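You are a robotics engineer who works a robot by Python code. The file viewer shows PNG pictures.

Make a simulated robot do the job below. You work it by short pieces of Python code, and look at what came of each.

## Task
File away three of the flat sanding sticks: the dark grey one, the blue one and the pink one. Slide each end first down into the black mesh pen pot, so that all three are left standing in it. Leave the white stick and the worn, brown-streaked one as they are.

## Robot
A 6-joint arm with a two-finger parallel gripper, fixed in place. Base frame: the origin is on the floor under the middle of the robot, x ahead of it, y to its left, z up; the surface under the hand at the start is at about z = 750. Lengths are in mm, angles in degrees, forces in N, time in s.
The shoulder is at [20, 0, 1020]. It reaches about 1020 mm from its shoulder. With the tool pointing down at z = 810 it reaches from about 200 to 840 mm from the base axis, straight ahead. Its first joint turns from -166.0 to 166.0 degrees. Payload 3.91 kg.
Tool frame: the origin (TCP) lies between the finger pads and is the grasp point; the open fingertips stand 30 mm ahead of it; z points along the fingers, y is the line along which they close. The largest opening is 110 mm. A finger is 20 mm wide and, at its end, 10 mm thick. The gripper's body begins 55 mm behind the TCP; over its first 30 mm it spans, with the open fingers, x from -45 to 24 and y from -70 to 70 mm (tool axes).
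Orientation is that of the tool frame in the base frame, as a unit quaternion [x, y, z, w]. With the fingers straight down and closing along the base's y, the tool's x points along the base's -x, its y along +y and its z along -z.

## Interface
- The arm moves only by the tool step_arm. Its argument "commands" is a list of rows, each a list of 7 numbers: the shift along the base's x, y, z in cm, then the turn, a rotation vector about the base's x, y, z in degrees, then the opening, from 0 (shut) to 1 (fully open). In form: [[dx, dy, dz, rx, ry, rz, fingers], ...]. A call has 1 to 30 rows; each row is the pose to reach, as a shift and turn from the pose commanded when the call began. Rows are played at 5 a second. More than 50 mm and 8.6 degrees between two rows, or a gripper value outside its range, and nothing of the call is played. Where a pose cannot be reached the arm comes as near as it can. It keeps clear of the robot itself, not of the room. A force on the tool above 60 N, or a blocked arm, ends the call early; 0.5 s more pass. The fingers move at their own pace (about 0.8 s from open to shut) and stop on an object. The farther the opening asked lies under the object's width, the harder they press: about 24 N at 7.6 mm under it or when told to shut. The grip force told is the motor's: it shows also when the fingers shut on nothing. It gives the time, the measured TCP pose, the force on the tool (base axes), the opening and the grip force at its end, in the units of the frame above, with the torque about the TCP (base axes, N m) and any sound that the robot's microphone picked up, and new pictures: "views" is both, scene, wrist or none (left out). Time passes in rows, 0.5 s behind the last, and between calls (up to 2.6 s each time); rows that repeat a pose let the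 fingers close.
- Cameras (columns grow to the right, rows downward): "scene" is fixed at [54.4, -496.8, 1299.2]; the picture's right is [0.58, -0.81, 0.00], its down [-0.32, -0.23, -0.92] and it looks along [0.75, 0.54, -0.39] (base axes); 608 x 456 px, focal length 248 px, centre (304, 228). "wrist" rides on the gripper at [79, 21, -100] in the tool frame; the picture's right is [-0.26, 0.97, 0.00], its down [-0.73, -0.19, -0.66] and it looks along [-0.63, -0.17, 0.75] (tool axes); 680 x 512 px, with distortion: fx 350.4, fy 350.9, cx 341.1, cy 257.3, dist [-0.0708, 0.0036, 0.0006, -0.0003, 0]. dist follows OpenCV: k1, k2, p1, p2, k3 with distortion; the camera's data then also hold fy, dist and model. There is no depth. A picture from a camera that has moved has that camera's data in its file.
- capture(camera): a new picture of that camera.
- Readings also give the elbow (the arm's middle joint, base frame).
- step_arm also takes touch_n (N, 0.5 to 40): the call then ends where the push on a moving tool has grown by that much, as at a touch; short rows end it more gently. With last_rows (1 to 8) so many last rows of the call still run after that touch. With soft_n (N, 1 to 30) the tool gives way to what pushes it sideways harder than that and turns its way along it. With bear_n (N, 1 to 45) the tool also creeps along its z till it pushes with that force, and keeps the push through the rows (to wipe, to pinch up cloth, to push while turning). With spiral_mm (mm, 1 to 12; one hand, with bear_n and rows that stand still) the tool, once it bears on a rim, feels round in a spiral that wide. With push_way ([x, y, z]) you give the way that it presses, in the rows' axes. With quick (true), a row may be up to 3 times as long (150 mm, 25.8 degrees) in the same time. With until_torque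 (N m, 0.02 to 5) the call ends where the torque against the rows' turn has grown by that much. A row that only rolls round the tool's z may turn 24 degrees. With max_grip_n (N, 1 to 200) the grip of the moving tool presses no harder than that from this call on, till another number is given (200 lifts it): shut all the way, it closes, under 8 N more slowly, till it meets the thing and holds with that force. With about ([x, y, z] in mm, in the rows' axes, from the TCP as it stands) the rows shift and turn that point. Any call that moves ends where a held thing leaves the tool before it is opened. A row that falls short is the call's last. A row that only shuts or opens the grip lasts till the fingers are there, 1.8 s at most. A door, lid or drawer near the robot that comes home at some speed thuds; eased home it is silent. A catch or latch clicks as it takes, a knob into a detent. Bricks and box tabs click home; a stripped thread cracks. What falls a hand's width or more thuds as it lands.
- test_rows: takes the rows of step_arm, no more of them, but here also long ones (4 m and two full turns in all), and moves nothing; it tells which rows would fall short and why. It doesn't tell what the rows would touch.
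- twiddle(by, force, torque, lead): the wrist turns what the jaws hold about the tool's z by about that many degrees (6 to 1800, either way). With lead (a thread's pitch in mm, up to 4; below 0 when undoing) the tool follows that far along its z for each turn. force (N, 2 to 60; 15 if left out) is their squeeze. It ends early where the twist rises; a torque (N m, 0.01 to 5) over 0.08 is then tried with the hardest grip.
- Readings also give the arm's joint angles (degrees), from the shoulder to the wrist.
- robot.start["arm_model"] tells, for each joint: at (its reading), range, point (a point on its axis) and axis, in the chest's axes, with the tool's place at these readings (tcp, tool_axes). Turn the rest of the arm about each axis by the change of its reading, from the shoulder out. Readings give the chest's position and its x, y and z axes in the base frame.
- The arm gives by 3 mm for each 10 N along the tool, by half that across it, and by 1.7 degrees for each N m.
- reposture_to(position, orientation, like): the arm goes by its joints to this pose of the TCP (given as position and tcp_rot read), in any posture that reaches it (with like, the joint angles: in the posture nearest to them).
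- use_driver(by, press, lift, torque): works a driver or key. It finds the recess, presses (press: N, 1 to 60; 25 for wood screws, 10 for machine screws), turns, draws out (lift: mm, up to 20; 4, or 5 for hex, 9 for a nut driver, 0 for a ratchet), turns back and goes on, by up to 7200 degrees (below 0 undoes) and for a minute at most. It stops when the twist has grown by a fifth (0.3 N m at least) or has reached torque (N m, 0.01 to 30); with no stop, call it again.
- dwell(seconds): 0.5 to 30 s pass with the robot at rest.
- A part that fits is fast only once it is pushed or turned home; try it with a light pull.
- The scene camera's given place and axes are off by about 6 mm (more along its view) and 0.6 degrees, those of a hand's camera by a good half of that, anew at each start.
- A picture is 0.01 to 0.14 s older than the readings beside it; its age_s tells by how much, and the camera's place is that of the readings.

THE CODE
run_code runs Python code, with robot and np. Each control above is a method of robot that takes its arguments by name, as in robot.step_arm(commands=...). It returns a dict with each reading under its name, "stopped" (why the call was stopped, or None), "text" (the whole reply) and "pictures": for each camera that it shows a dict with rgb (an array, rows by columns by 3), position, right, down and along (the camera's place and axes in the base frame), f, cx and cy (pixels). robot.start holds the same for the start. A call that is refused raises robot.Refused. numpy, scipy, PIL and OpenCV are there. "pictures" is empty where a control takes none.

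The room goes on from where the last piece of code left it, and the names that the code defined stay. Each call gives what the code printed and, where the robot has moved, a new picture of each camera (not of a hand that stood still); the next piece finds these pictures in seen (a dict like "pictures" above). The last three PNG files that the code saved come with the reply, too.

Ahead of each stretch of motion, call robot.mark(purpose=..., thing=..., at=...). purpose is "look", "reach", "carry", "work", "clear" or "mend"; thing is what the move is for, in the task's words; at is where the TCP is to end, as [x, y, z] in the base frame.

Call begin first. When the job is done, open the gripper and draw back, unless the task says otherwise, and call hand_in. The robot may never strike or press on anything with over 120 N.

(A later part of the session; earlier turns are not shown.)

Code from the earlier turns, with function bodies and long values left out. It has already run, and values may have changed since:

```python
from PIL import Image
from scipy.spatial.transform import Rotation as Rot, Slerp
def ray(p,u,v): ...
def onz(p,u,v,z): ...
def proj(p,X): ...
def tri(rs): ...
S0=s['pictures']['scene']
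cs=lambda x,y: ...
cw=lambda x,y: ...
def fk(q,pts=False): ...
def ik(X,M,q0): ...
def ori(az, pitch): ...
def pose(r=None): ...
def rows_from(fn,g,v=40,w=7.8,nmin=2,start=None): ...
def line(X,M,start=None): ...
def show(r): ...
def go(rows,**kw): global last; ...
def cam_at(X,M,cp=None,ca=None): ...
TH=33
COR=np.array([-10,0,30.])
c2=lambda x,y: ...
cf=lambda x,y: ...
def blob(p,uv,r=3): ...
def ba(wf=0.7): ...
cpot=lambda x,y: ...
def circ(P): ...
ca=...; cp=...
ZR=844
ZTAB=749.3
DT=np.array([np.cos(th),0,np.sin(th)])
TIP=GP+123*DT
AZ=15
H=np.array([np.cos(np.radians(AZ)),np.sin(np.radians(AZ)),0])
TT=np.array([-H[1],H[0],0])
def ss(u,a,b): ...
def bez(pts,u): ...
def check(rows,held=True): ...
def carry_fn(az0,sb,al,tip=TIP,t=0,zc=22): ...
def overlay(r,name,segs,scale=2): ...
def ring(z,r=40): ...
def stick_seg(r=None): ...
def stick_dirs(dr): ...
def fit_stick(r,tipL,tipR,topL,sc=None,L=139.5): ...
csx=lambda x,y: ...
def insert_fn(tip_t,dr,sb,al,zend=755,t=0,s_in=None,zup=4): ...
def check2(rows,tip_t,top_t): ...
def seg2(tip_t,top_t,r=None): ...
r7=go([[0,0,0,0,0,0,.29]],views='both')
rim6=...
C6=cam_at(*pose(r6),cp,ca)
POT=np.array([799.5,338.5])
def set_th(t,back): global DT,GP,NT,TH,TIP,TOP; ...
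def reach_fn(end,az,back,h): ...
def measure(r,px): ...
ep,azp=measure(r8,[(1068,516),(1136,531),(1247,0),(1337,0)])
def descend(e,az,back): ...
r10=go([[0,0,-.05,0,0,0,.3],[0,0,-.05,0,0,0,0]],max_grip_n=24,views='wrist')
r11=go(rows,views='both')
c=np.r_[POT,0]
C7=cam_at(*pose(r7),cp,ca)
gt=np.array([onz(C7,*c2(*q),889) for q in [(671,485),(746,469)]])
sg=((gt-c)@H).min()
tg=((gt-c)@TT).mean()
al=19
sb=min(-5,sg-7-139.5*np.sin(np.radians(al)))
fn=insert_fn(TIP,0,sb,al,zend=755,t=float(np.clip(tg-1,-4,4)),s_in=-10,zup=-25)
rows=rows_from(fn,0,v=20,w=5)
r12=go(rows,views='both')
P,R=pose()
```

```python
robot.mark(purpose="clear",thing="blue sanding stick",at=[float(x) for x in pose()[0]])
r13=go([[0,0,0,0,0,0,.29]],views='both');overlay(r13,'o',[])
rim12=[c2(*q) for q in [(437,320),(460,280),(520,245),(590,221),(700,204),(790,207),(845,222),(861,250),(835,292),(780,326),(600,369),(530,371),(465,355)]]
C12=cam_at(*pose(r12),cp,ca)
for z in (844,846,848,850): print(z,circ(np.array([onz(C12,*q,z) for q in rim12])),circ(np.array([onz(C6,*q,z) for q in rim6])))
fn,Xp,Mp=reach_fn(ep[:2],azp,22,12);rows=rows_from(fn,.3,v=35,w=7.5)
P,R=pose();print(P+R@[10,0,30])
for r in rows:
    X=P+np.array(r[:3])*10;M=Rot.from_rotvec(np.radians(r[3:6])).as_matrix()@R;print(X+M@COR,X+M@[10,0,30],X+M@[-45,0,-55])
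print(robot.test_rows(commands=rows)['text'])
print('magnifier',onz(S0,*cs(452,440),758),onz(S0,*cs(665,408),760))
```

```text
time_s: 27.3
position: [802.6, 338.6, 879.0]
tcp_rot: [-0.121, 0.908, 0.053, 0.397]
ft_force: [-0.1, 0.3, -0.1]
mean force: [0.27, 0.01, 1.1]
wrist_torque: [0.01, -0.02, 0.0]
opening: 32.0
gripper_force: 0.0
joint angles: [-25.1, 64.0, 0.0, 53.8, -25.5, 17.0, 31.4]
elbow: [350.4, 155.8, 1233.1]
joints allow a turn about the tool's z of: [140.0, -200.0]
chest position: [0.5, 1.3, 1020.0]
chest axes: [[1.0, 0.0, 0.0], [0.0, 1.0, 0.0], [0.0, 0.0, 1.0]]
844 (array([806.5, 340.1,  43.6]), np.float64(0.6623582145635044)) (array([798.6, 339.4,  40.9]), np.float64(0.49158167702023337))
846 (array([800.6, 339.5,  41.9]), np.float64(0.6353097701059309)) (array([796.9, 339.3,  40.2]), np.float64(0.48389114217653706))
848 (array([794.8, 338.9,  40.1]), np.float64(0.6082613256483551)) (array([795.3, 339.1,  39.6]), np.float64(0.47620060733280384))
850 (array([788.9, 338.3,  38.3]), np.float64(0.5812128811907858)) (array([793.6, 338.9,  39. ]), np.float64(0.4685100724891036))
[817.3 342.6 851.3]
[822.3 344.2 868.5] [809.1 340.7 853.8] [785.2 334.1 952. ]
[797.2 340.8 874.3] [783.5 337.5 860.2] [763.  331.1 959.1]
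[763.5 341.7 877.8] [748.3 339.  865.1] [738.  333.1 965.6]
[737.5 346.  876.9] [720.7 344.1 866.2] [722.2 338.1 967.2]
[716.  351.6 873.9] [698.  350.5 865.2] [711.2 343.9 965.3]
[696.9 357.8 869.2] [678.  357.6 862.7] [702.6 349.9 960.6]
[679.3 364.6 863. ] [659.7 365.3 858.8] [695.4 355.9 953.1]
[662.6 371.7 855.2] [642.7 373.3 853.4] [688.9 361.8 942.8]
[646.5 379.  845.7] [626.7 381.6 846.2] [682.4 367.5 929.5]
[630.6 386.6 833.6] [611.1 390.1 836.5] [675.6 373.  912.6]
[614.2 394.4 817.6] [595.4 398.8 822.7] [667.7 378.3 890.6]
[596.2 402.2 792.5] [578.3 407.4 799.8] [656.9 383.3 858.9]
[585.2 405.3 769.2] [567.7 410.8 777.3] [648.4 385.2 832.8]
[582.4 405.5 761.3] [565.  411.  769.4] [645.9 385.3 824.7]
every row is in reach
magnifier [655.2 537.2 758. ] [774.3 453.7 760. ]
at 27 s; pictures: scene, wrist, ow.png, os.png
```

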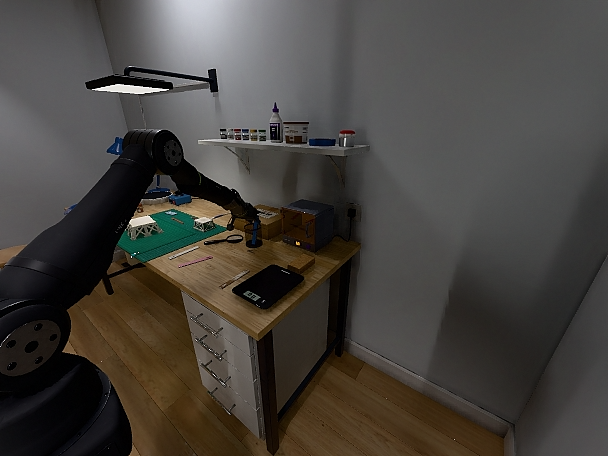

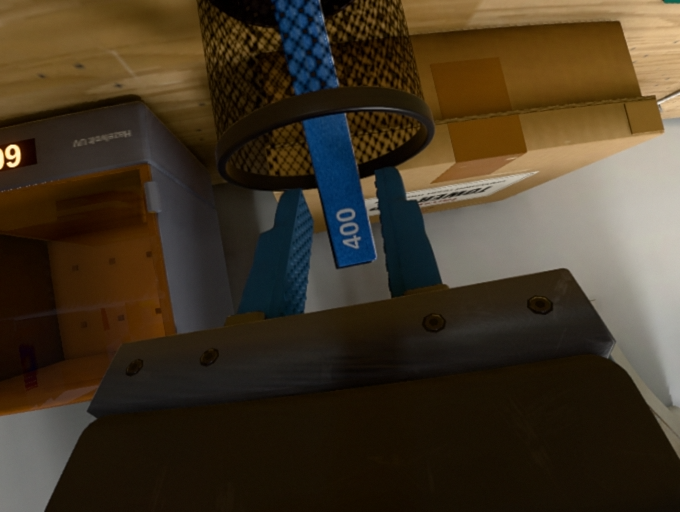

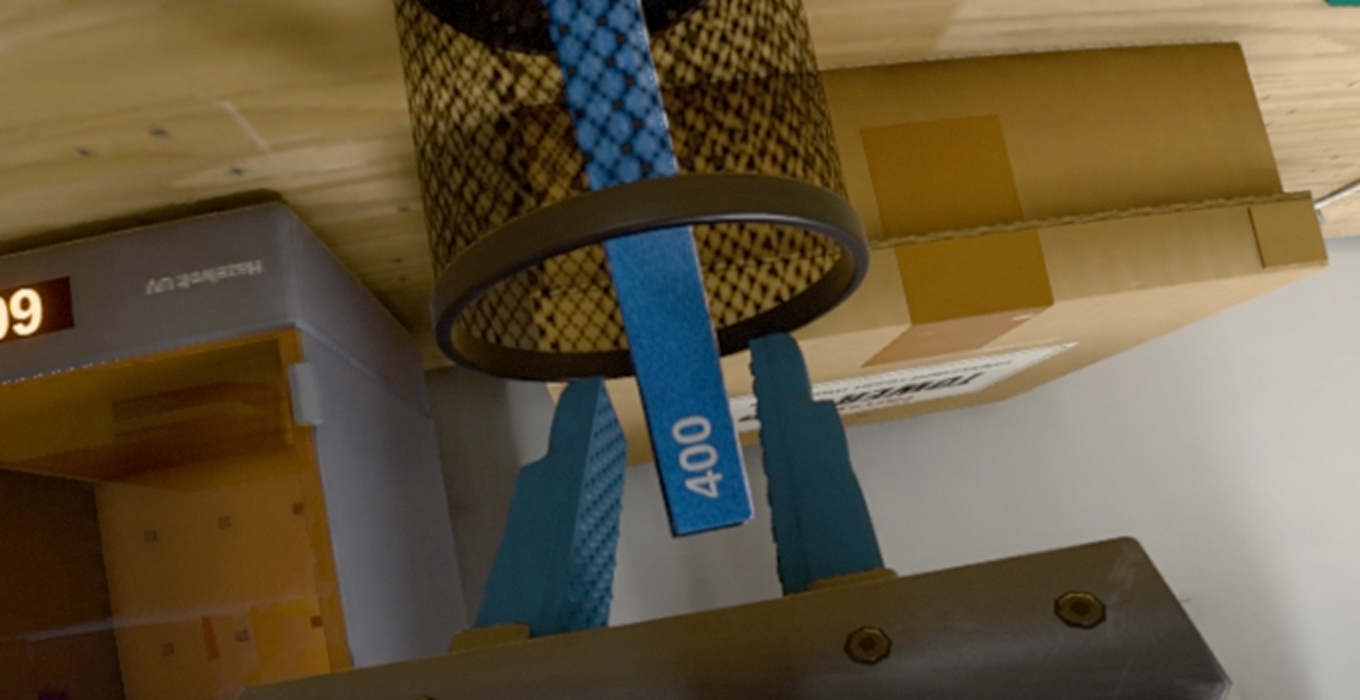

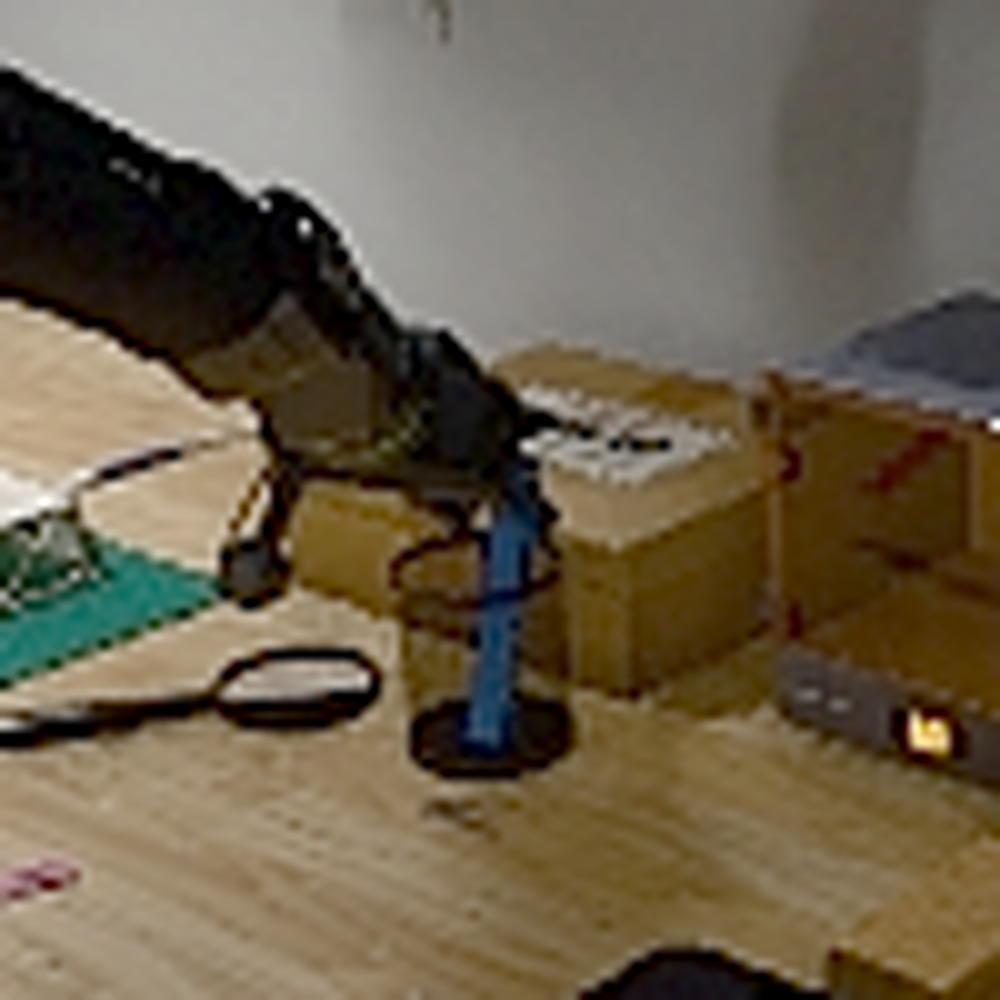

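```python
POT=np.array([796,339.]);ZR=849
def reach_fn(end,az,back,h):
    P,R=pose();M=ori(az,-TH);d=M@DT
    G1=np.r_[end,ZTAB+h]+d*back-M[:,1];G0=P+R@COR;sl=Slerp([0,1],Rot.from_matrix([R,M]))
    def fn(u):
        Mm=sl(ss(u,.0,1)).as_matrix();G=bez([G0,G0-H*95+[0,0,62],G1+[30,-10,95],G1],u);return G-Mm@COR,Mm
    return fn,G1-[0,0,h]-M@COR,M
fn,Xp,Mp=reach_fn(ep[:2],azp,21,12);rows=rows_from(fn,.3,v=35,w=7.5)
robot.mark(purpose="reach",thing="pink sanding stick",at=[float(x) for x in Xp])
r14=go(rows,views='both');overlay(r14,'o',[])
```

```text
time_s: 30.6
position: [586.6, 401.9, 792.6]
tcp_rot: [0.152, 0.966, 0.031, -0.205]
ft_force: [0.6, -0.6, -0.9]
wrist_torque: [-0.02, -0.03, -0.04]
opening: 32.0
gripper_force: 0.1
joint angles: [-30.3, 73.4, 0.0, 40.4, 17.5, 83.2, 43.5]
elbow: [359.1, 198.7, 1168.6]
joints allow a turn about the tool's z of: [120.0, -210.0]
chest position: [0.5, 1.3, 1020.0]
chest axes: [[1.0, 0.0, 0.0], [0.0, 1.0, 0.0], [0.0, 0.0, 1.0]]
at 31 s; pictures: scene, wrist, ow.png, os.png
```

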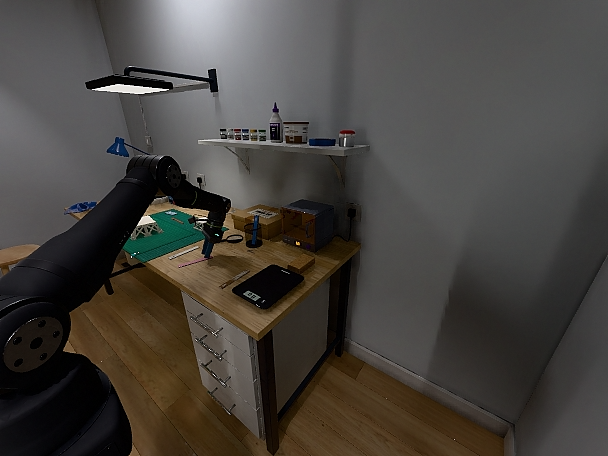

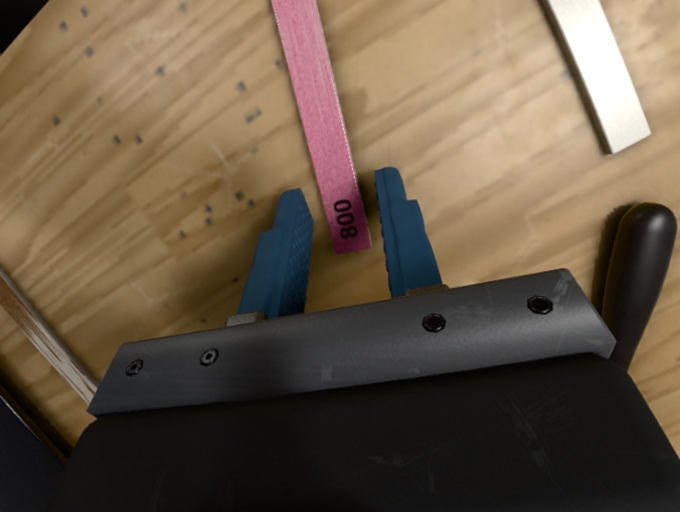

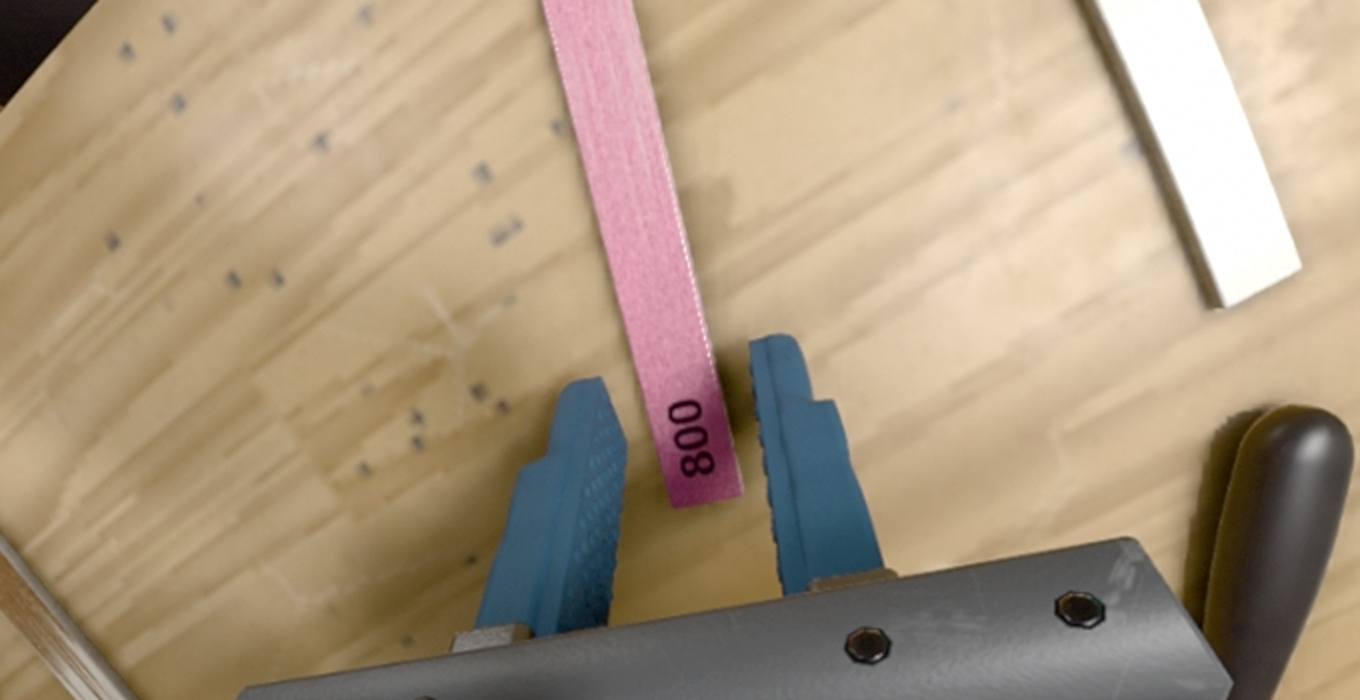

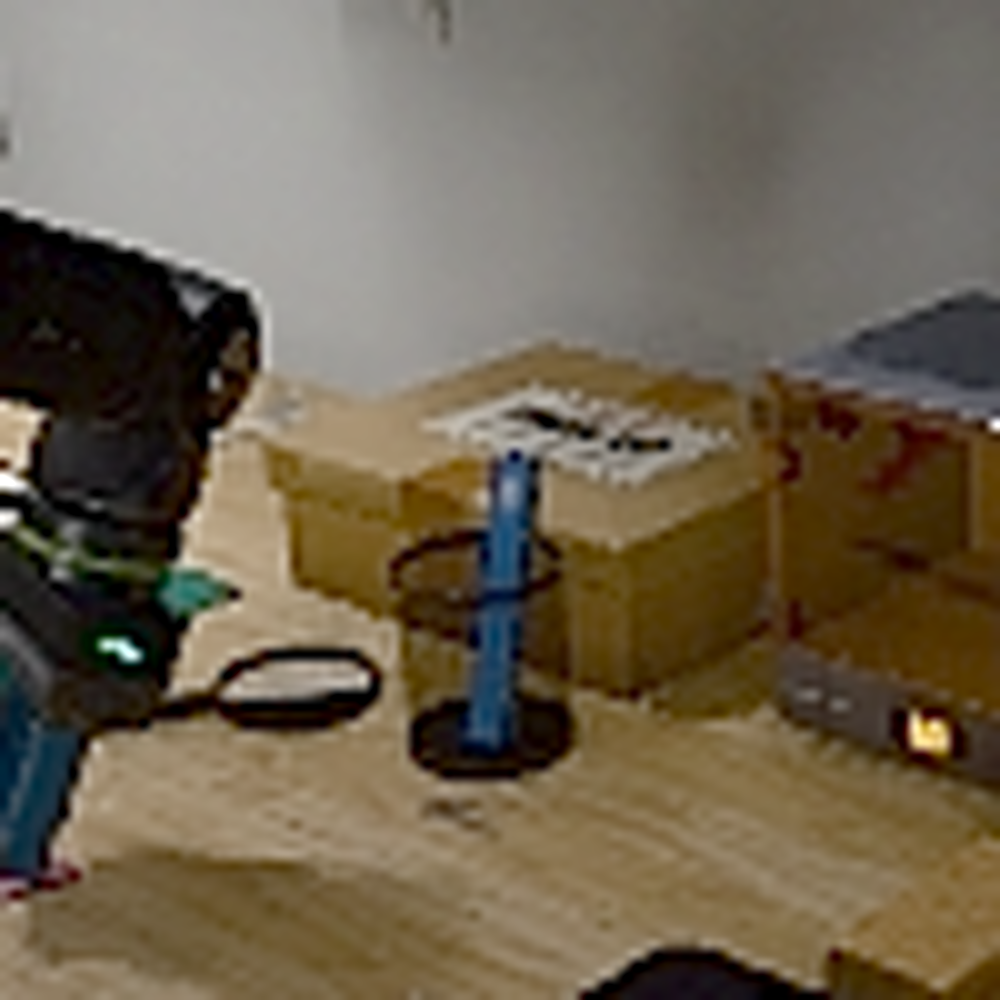

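```python
ep,azp=measure(r14,[(672,508),(742,495),(542,0),(632,0)])
ZTAB=750;set_th(24,21.5)
r15=descend(ep,azp,21.5)
P,R=pose();assert r15['stopped'] and (P+R@COR)[2]<752
r16=go([[0,0,-.05,0,0,0,.3],[0,0,-.05,0,0,0,0]],max_grip_n=24,views='wrist')
overlay(r16,'o',[seg2(TIP,TOP)])
c=np.r_[POT,0];P,R=pose(r12);print('blue tip',(P+R@TIP-c)@H,(P+R@TIP-c)@TT,'top',(P+R@TOP-c)@H,(P+R@TOP-c)@TT,'grey top',(gt-c)@H)
```

```text
[602.9 395.2 753.8] -18.2942032105586 18.64899861239286
shift [-1.6 -1.9] [ 0.2  0.  -0.4] 11.123206497699243
time_s: 32.7
position: [584.0, 400.1, 781.9]
tcp_rot: [0.156, 0.966, 0.032, -0.206]
ft_force: [-0.8, -0.4, 0.8]
wrist_torque: [0.01, -0.01, -0.01]
opening: 31.9
gripper_force: 0.2
joint angles: [-30.2, 73.7, 0.0, 41.6, 17.9, 81.7, 43.3]
elbow: [362.6, 198.5, 1165.4]
joints allow a turn about the tool's z of: [130.0, -210.0]
chest position: [0.5, 1.3, 1020.0]
chest axes: [[1.0, 0.0, 0.0], [0.0, 1.0, 0.0], [0.0, 0.0, 1.0]]
stopped in row 8: the force on the tool changed by as much as was asked; the commanded pose now lies on the row's line, as far along as the tool got
[581.  401.  750.4] [0.3143, 0.9493, -0.0024]
time_s: 33.9
position: [584.2, 400.2, 781.9]
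tcp_rot: [0.155, 0.966, 0.033, -0.206]
ft_force: [-0.5, -0.3, 3.0]
wrist_torque: [0.01, 0.04, 0.01]
opening: 18.1
gripper_force: 23.7
joint angles: [-30.2, 73.7, 0.0, 41.5, 18.0, 81.7, 43.2]
elbow: [362.2, 199.3, 1167.6]
joints allow a turn about the tool's z of: [130.0, -210.0]
chest position: [0.4, 1.3, 1020.0]
chest axes: [[1.0, 0.0, 0.0001], [0.0, 1.0, 0.0], [-0.0001, 0.0, 1.0]]
blue tip -5.033585624815633 -2.3584095836572896 top 39.96766607026267 -2.2429642197866992 grey top [45.1 45.1]
at 34 s; pictures: scene, wrist, ow.png
```

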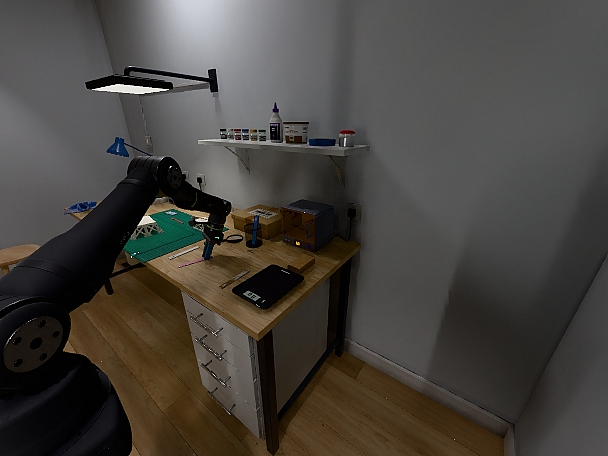

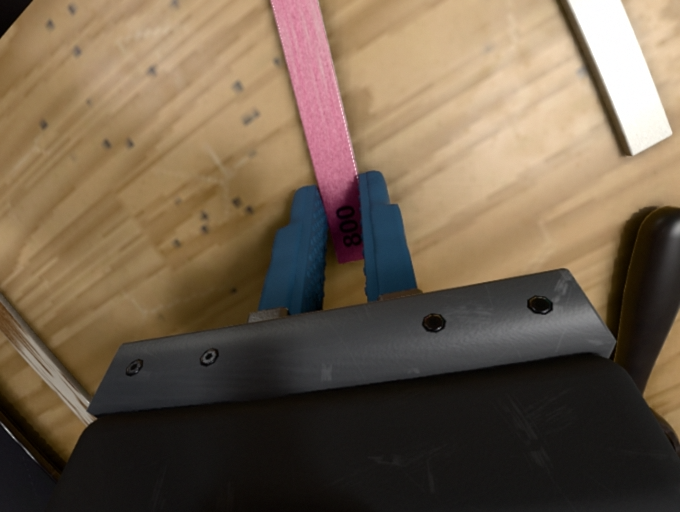

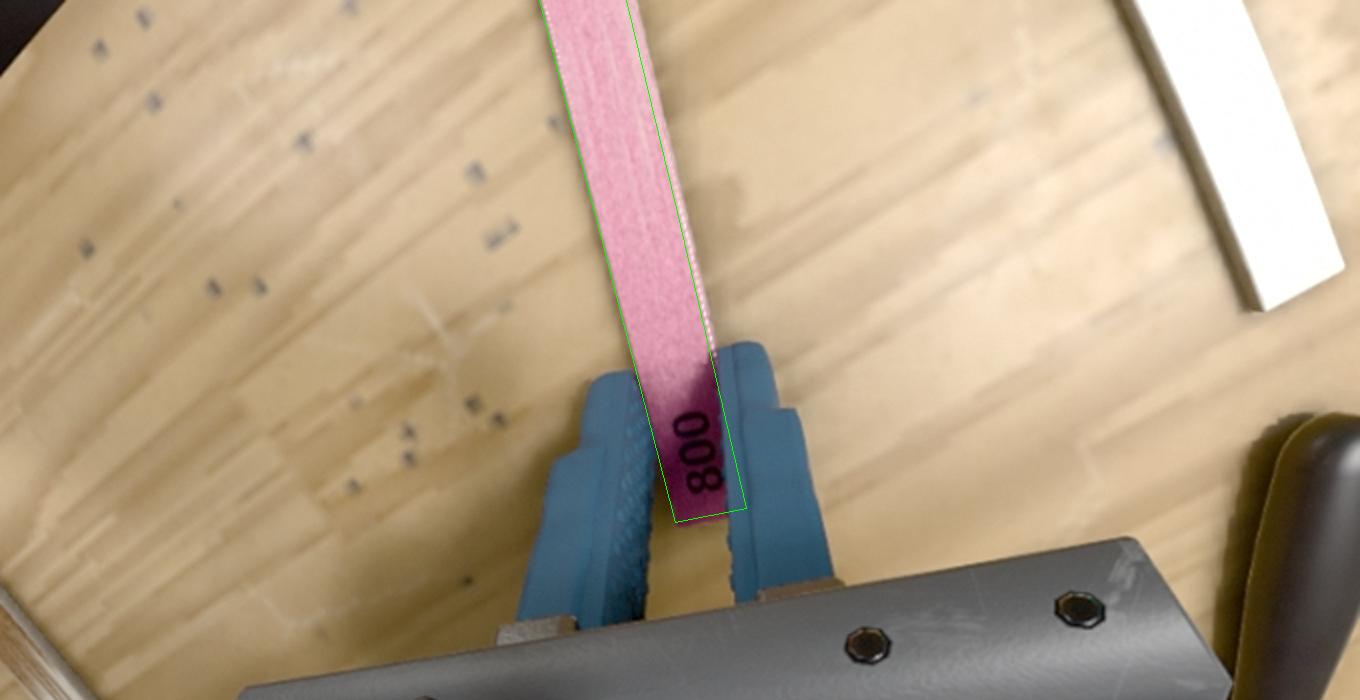

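```python
set_th(24,22.3)
fn=carry_fn(-18.3,-15,19.5,tip=TIP,t=-2.5,zc=20);rows=rows_from(fn,0,v=35,w=7.5)
t=robot.test_rows(commands=rows)['text'];print(t);assert 'every row' in t
robot.mark(purpose="carry",thing="pink sanding stick",at=[float(x) for x in fn(1)[0]-[0,0,113]])
r17=go(rows,views='both');overlay(r17,'o',[seg2(TIP,TOP),ring(ZR)])
```

```text
every row is in reach
time_s: 37.6
position: [792.9, 336.1, 993.0]
tcp_rot: [-0.118, 0.913, 0.051, 0.388]
ft_force: [-0.1, -0.9, 0.0]
wrist_torque: [0.02, 0.03, 0.03]
opening: 18.1
gripper_force: 23.9
joint angles: [-25.3, 54.8, 0.0, 53.2, -16.6, 27.4, 22.3]
elbow: [317.8, 141.4, 1287.7]
joints allow a turn about the tool's z of: [150.0, -190.0]
chest position: [0.6, 1.3, 1020.0]
chest axes: [[1.0, 0.0, -0.0001], [0.0, 1.0, 0.0], [0.0001, 0.0, 1.0]]
at 38 s; pictures: scene, wrist, ow.png, os.png
```

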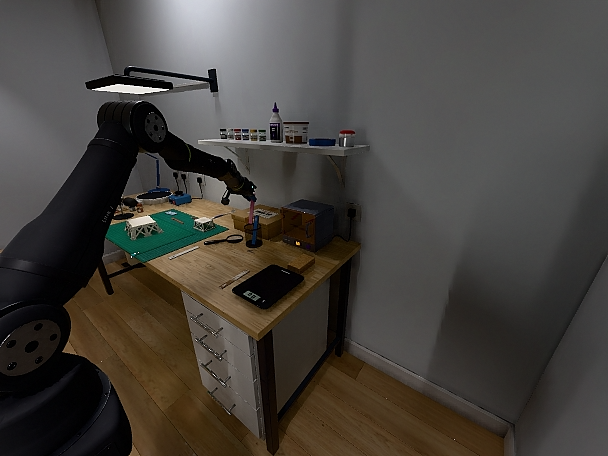

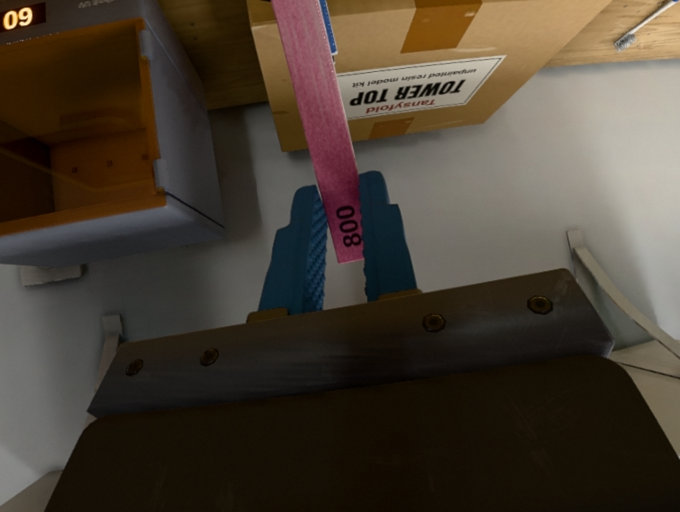

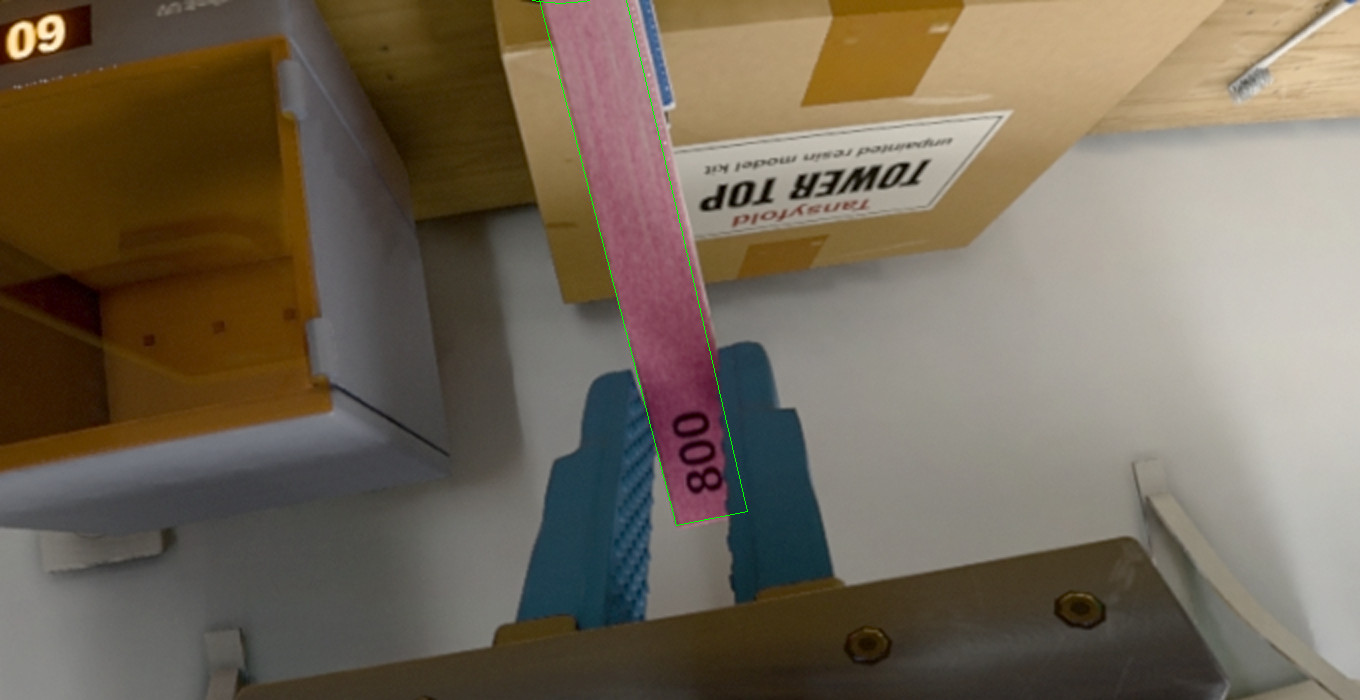

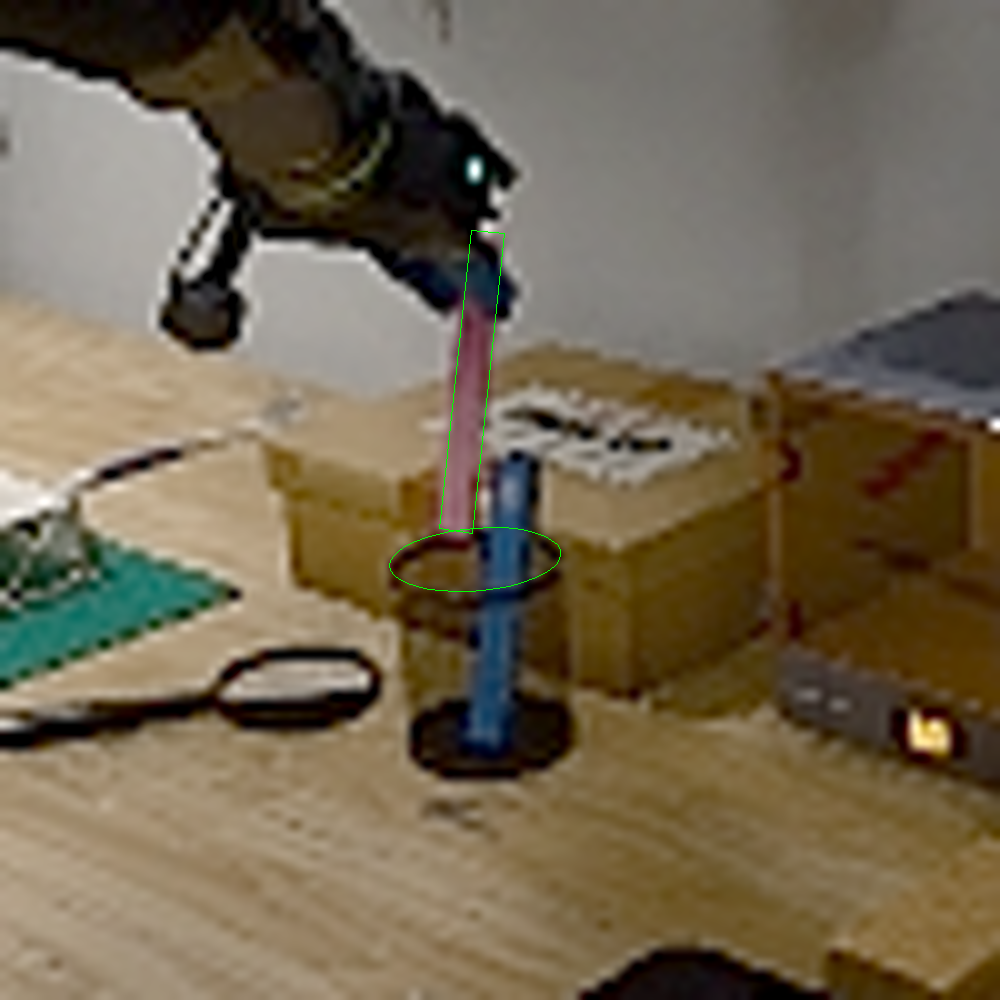

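```python
fn=insert_fn(TIP,0,-18.5,21,zend=755.5,t=-2.5,s_in=-18,zup=-25);rows=rows_from(fn,0,v=20,w=5);check2(rows,TIP,TOP)
robot.mark(purpose="carry",thing="pink sanding stick",at=[float(x) for x in fn(1)[0]])
r18=go(rows,views='both');overlay(r18,'o',[seg2(TIP,TOP),ring(ZR)]);P,R=pose();print(P+R@TIP,P+R@[10,0,30])
```

```text
[792.9 336.  988.1] tip s,t,z [-17.2  -1.9 865. ] at rim -17.2 top 30.5 [-25.2  54.9   0.   53.6 -16.6  27.   22.2]
[793.1 335.7 973.7] tip s,t,z [-17.8  -2.3 850.7] at rim -17.8 top 30.7 [-25.2  55.9   0.   53.9 -16.9  26.   22.6]
[793.4 335.7 954.6] tip s,t,z [-18.1  -2.5 831.6] at rim -11.6 top 31.0 [-25.2  57.2   0.   54.2 -17.6  24.6  23.3]
[793.6 335.7 935.5] tip s,t,z [-18.2  -2.5 812.6] at rim -4.4 top 31.2 [-25.1  58.5   0.   54.6 -18.6  23.1  24.4]
[793.7 335.8 916.4] tip s,t,z [-18.3  -2.5 793.5] at rim 2.8 top 31.3 [-25.1  60.    0.   54.9 -19.8  21.6  25.7]
[793.8 335.8 897.3] tip s,t,z [-18.4  -2.5 774.4] at rim 10.1 top 31.4 [-25.1  61.4   0.   55.  -21.2  20.2  27.2]
[793.8 335.8 883. ] tip s,t,z [-18.5  -2.5 760.2] at rim 15.6 top 31.5 [-25.1  62.6   0.   55.1 -22.3  19.1  28.4]
[793.8 335.8 878.3] tip s,t,z [-18.5  -2.5 755.5] at rim 17.4 top 31.5 [-25.1  63.    0.   55.1 -22.7  18.8  28.8]
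every row is in reach
time_s: 39.5
position: [794.9, 334.2, 878.8]
tcp_rot: [-0.123, 0.914, 0.051, 0.384]
ft_force: [1.1, -0.3, 2.6]
wrist_torque: [0.01, -0.03, 0.02]
opening: 18.1
gripper_force: 24.4
joint angles: [-25.1, 63.1, 0.0, 55.0, -23.3, 18.1, 29.1]
elbow: [347.8, 153.8, 1236.2]
joints allow a turn about the tool's z of: [140.0, -200.0]
chest position: [0.4, 1.3, 1020.0]
chest axes: [[1.0, 0.0, 0.0001], [0.0, 1.0, 0.0], [-0.0001, 0.0, 1.0]]
[781.1 330.3 755.8] [808.8 338.  850.7]
at 39 s; pictures: scene, wrist, ow.png, os.png
```

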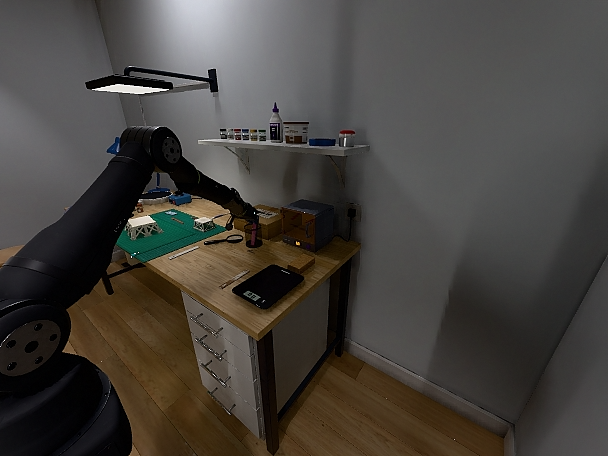

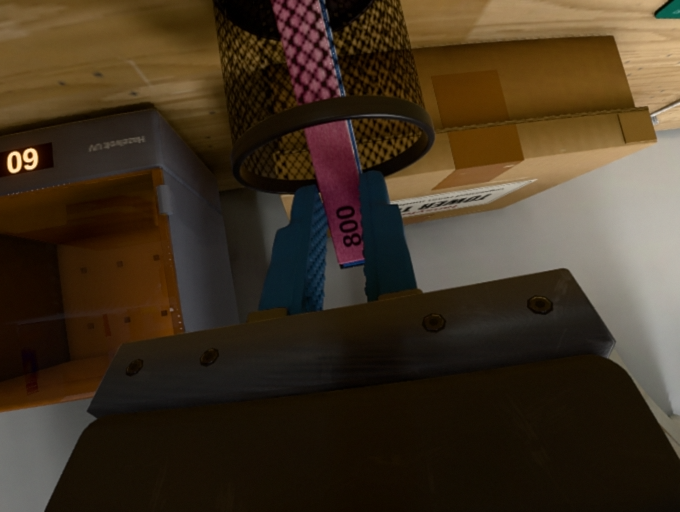

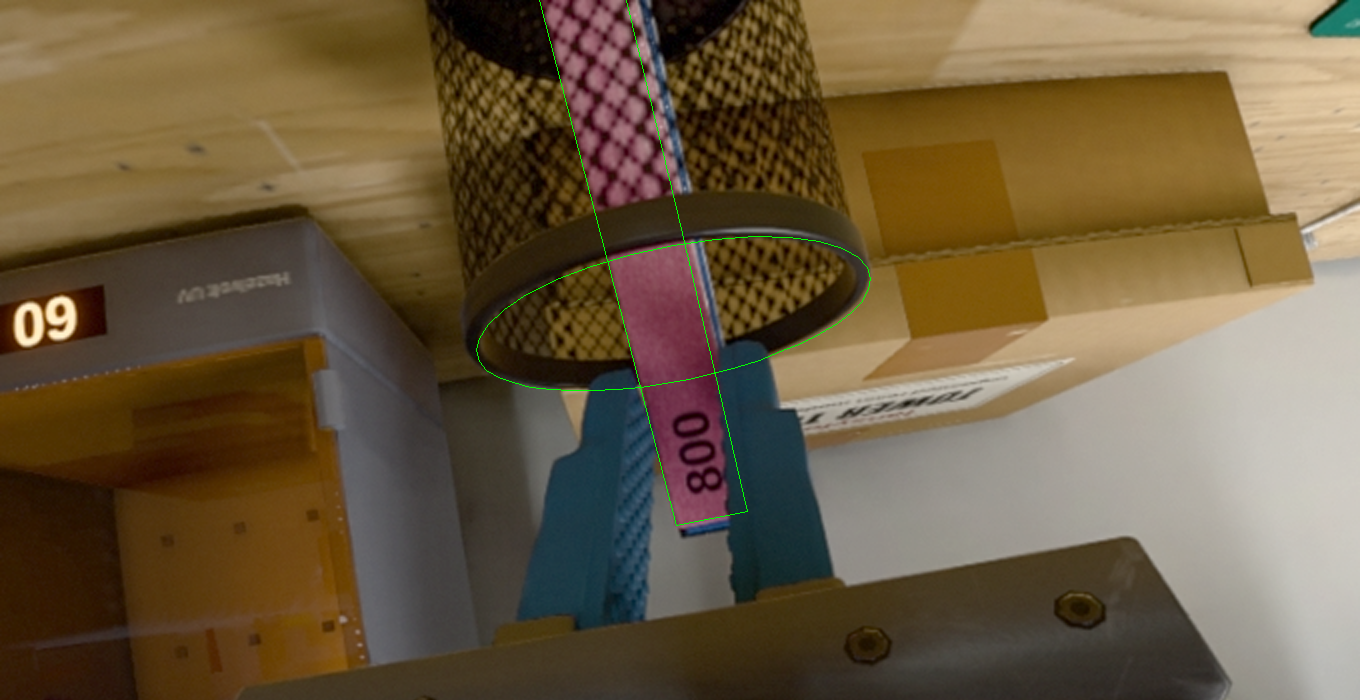

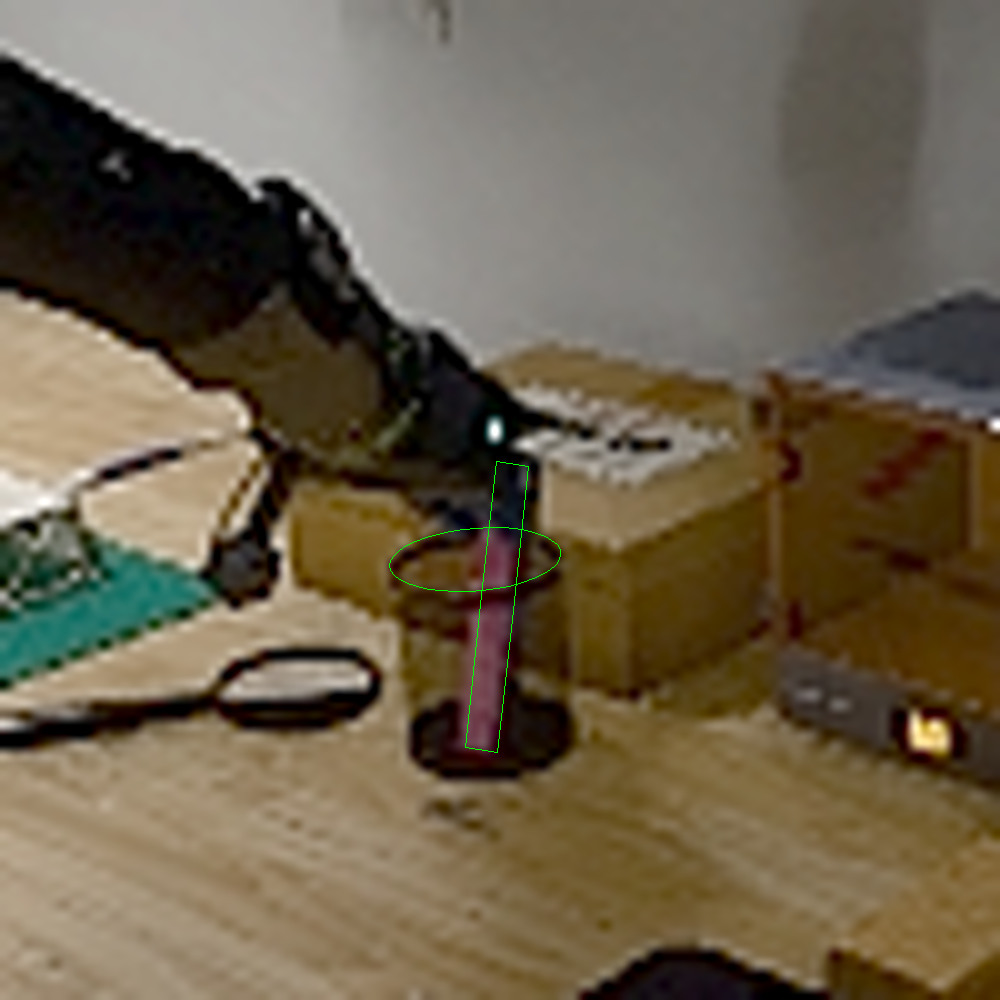

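```python
P,R=pose();Xe=P-H*95+[0,0,75];Me=ori(AZ,25)
robot.mark(purpose="clear",thing="pink sanding stick",at=[float(x) for x in Xe])
go([[0,0,0,0,0,0,.29]])
r20=go(rows_from(line(Xe,Me),lambda u:.29+.71*float(ss(u,.25,.9)),v=30,w=7),views='both')
overlay(r20,'o',[])
Image.fromarray(np.clip((r20['pictures']['wrist']['rgb'][20:260,220:460]/255.)**.6*255,0,255).astype(np.uint8)).resize((1080,1080),Image.BICUBIC).save('z.png')
```

```text
time_s: 40.1
position: [795.2, 334.3, 876.5]
tcp_rot: [-0.124, 0.915, 0.049, 0.381]
ft_force: [-0.1, -0.3, -0.1]
mean force: [0.3, 0.43, 1.3]
wrist_torque: [0.01, 0.02, 0.03]
opening: 32.1
gripper_force: 0.1
joint angles: [-25.1, 63.2, 0.0, 54.7, -22.8, 18.7, 28.5]
elbow: [347.4, 152.4, 1236.2]
joints allow a turn about the tool's z of: [140.0, -200.0]
chest position: [0.5, 1.3, 1020.0]
chest axes: [[1.0, 0.0, 0.0], [0.0, 1.0, 0.0], [0.0, 0.0, 1.0]]
time_s: 41.9
position: [701.9, 310.8, 953.9]
tcp_rot: [-0.126, 0.968, 0.031, 0.214]
ft_force: [-0.2, -0.1, 0.1]
wrist_torque: [0.01, 0.02, 0.0]
opening: 109.4
gripper_force: 0.0
joint angles: [-25.7, 49.9, 0.0, 61.3, -6.2, 44.2, 14.3]
elbow: [293.4, 127.8, 1312.7]
joints allow a turn about the tool's z of: [150.0, -180.0]
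chest position: [0.5, 1.3, 1020.0]
chest axes: [[1.0, 0.0, 0.0], [0.0, 1.0, 0.0], [0.0, 0.0, 1.0]]
at 42 s; pictures: scene, wrist, ow.png, os.png, z.png
```

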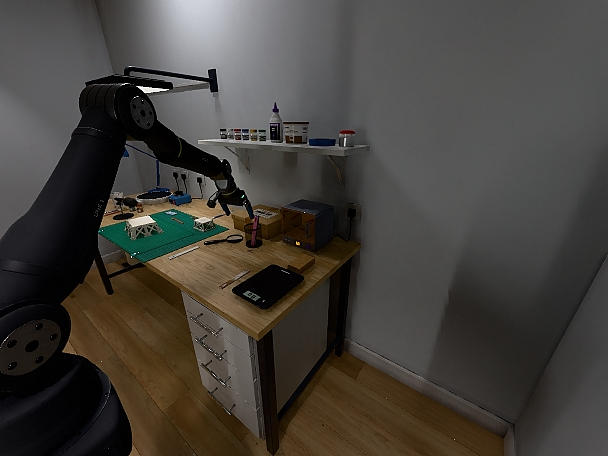

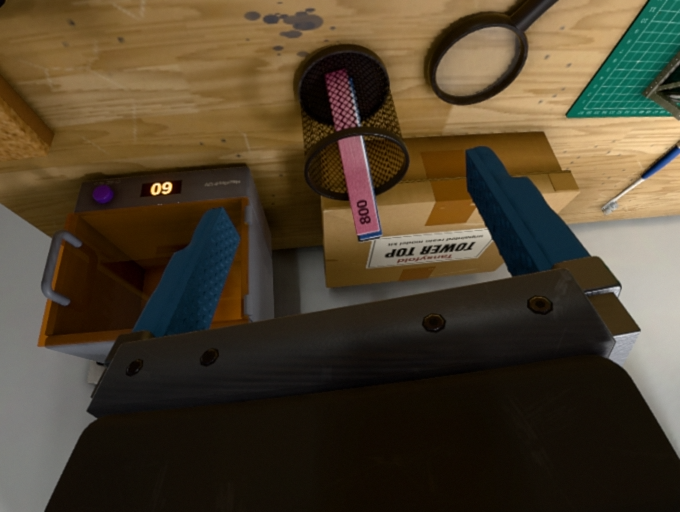

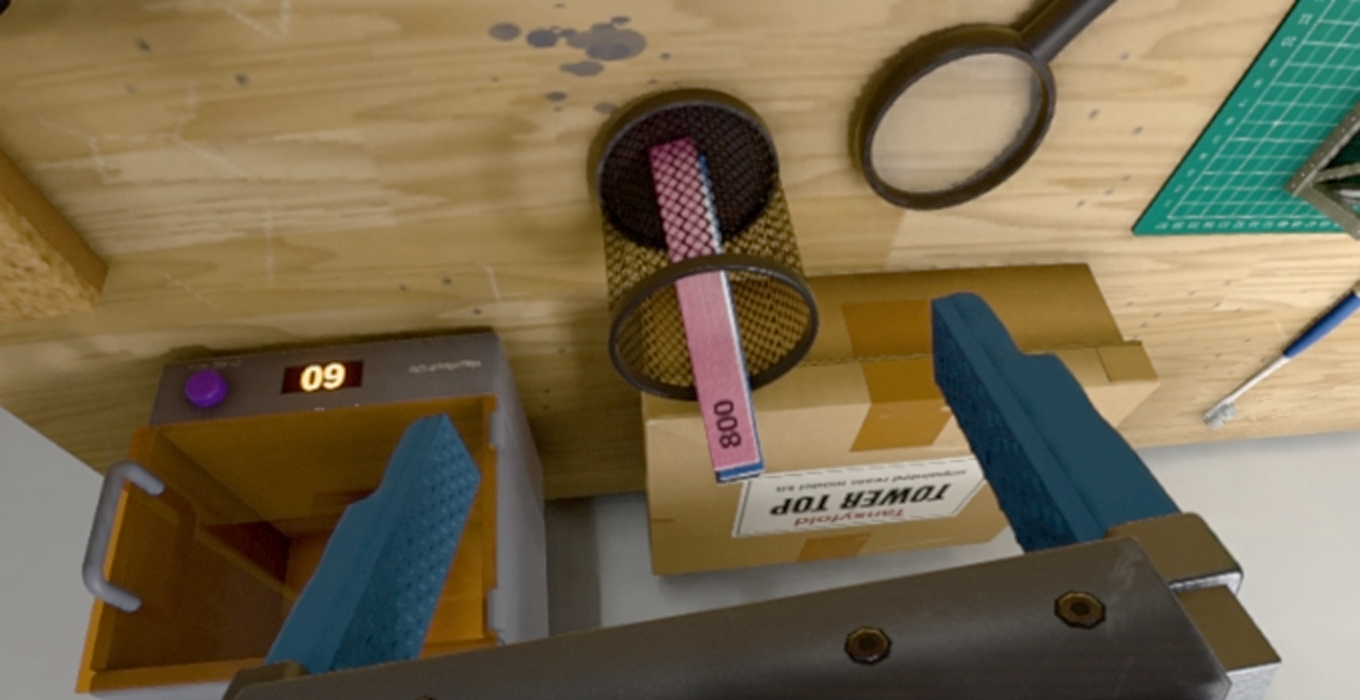

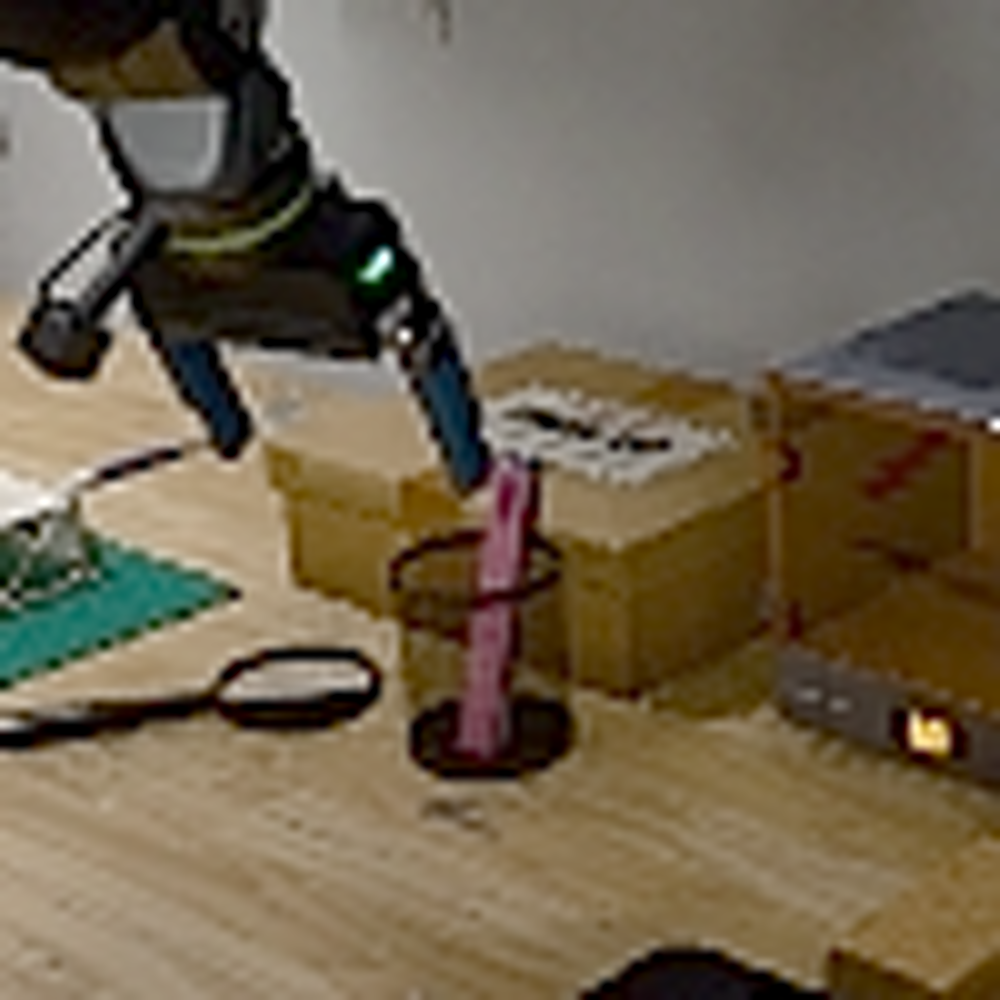

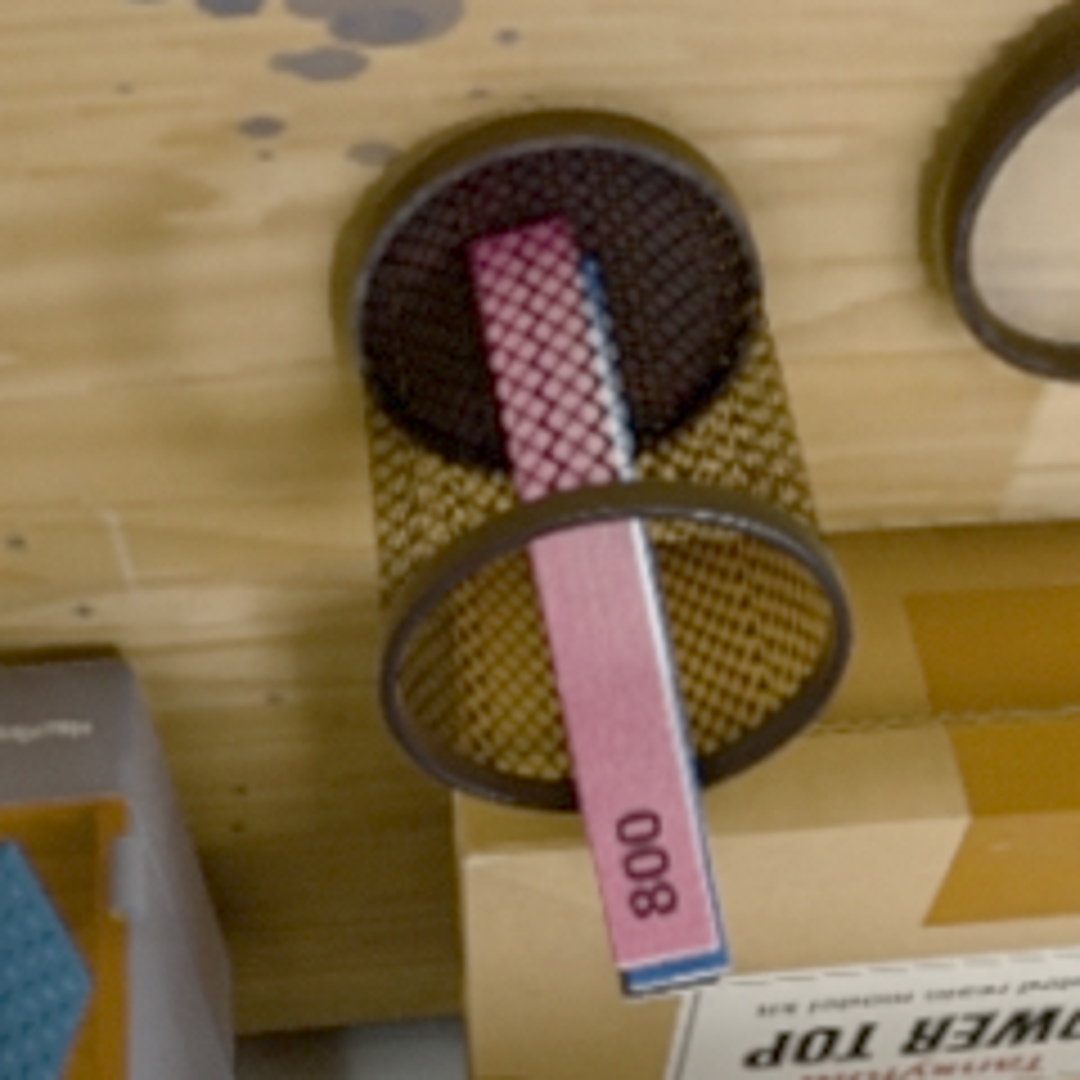

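```python
a=S0['rgb'];b=robot.capture(camera='scene')['pictures']['scene']['rgb'];w=robot.capture(camera='wrist')['pictures']['wrist']['rgb']
f=lambda im:np.clip((im/255.)**.7*255,0,255).astype(np.uint8)
Image.fromarray(f(np.vstack([a[185:320,90:350],b[185:320,90:350]]))).resize((1170,1215),Image.BICUBIC).save('cmp.png')
Image.fromarray(f(np.hstack([r20['pictures']['wrist']['rgb'][40:250,290:420],w[40:250,290:420]]))).resize((1300,1050),Image.BICUBIC).save('cmp2.png')
```

```text
at 42 s; pictures: cmp.png, cmp2.png
```

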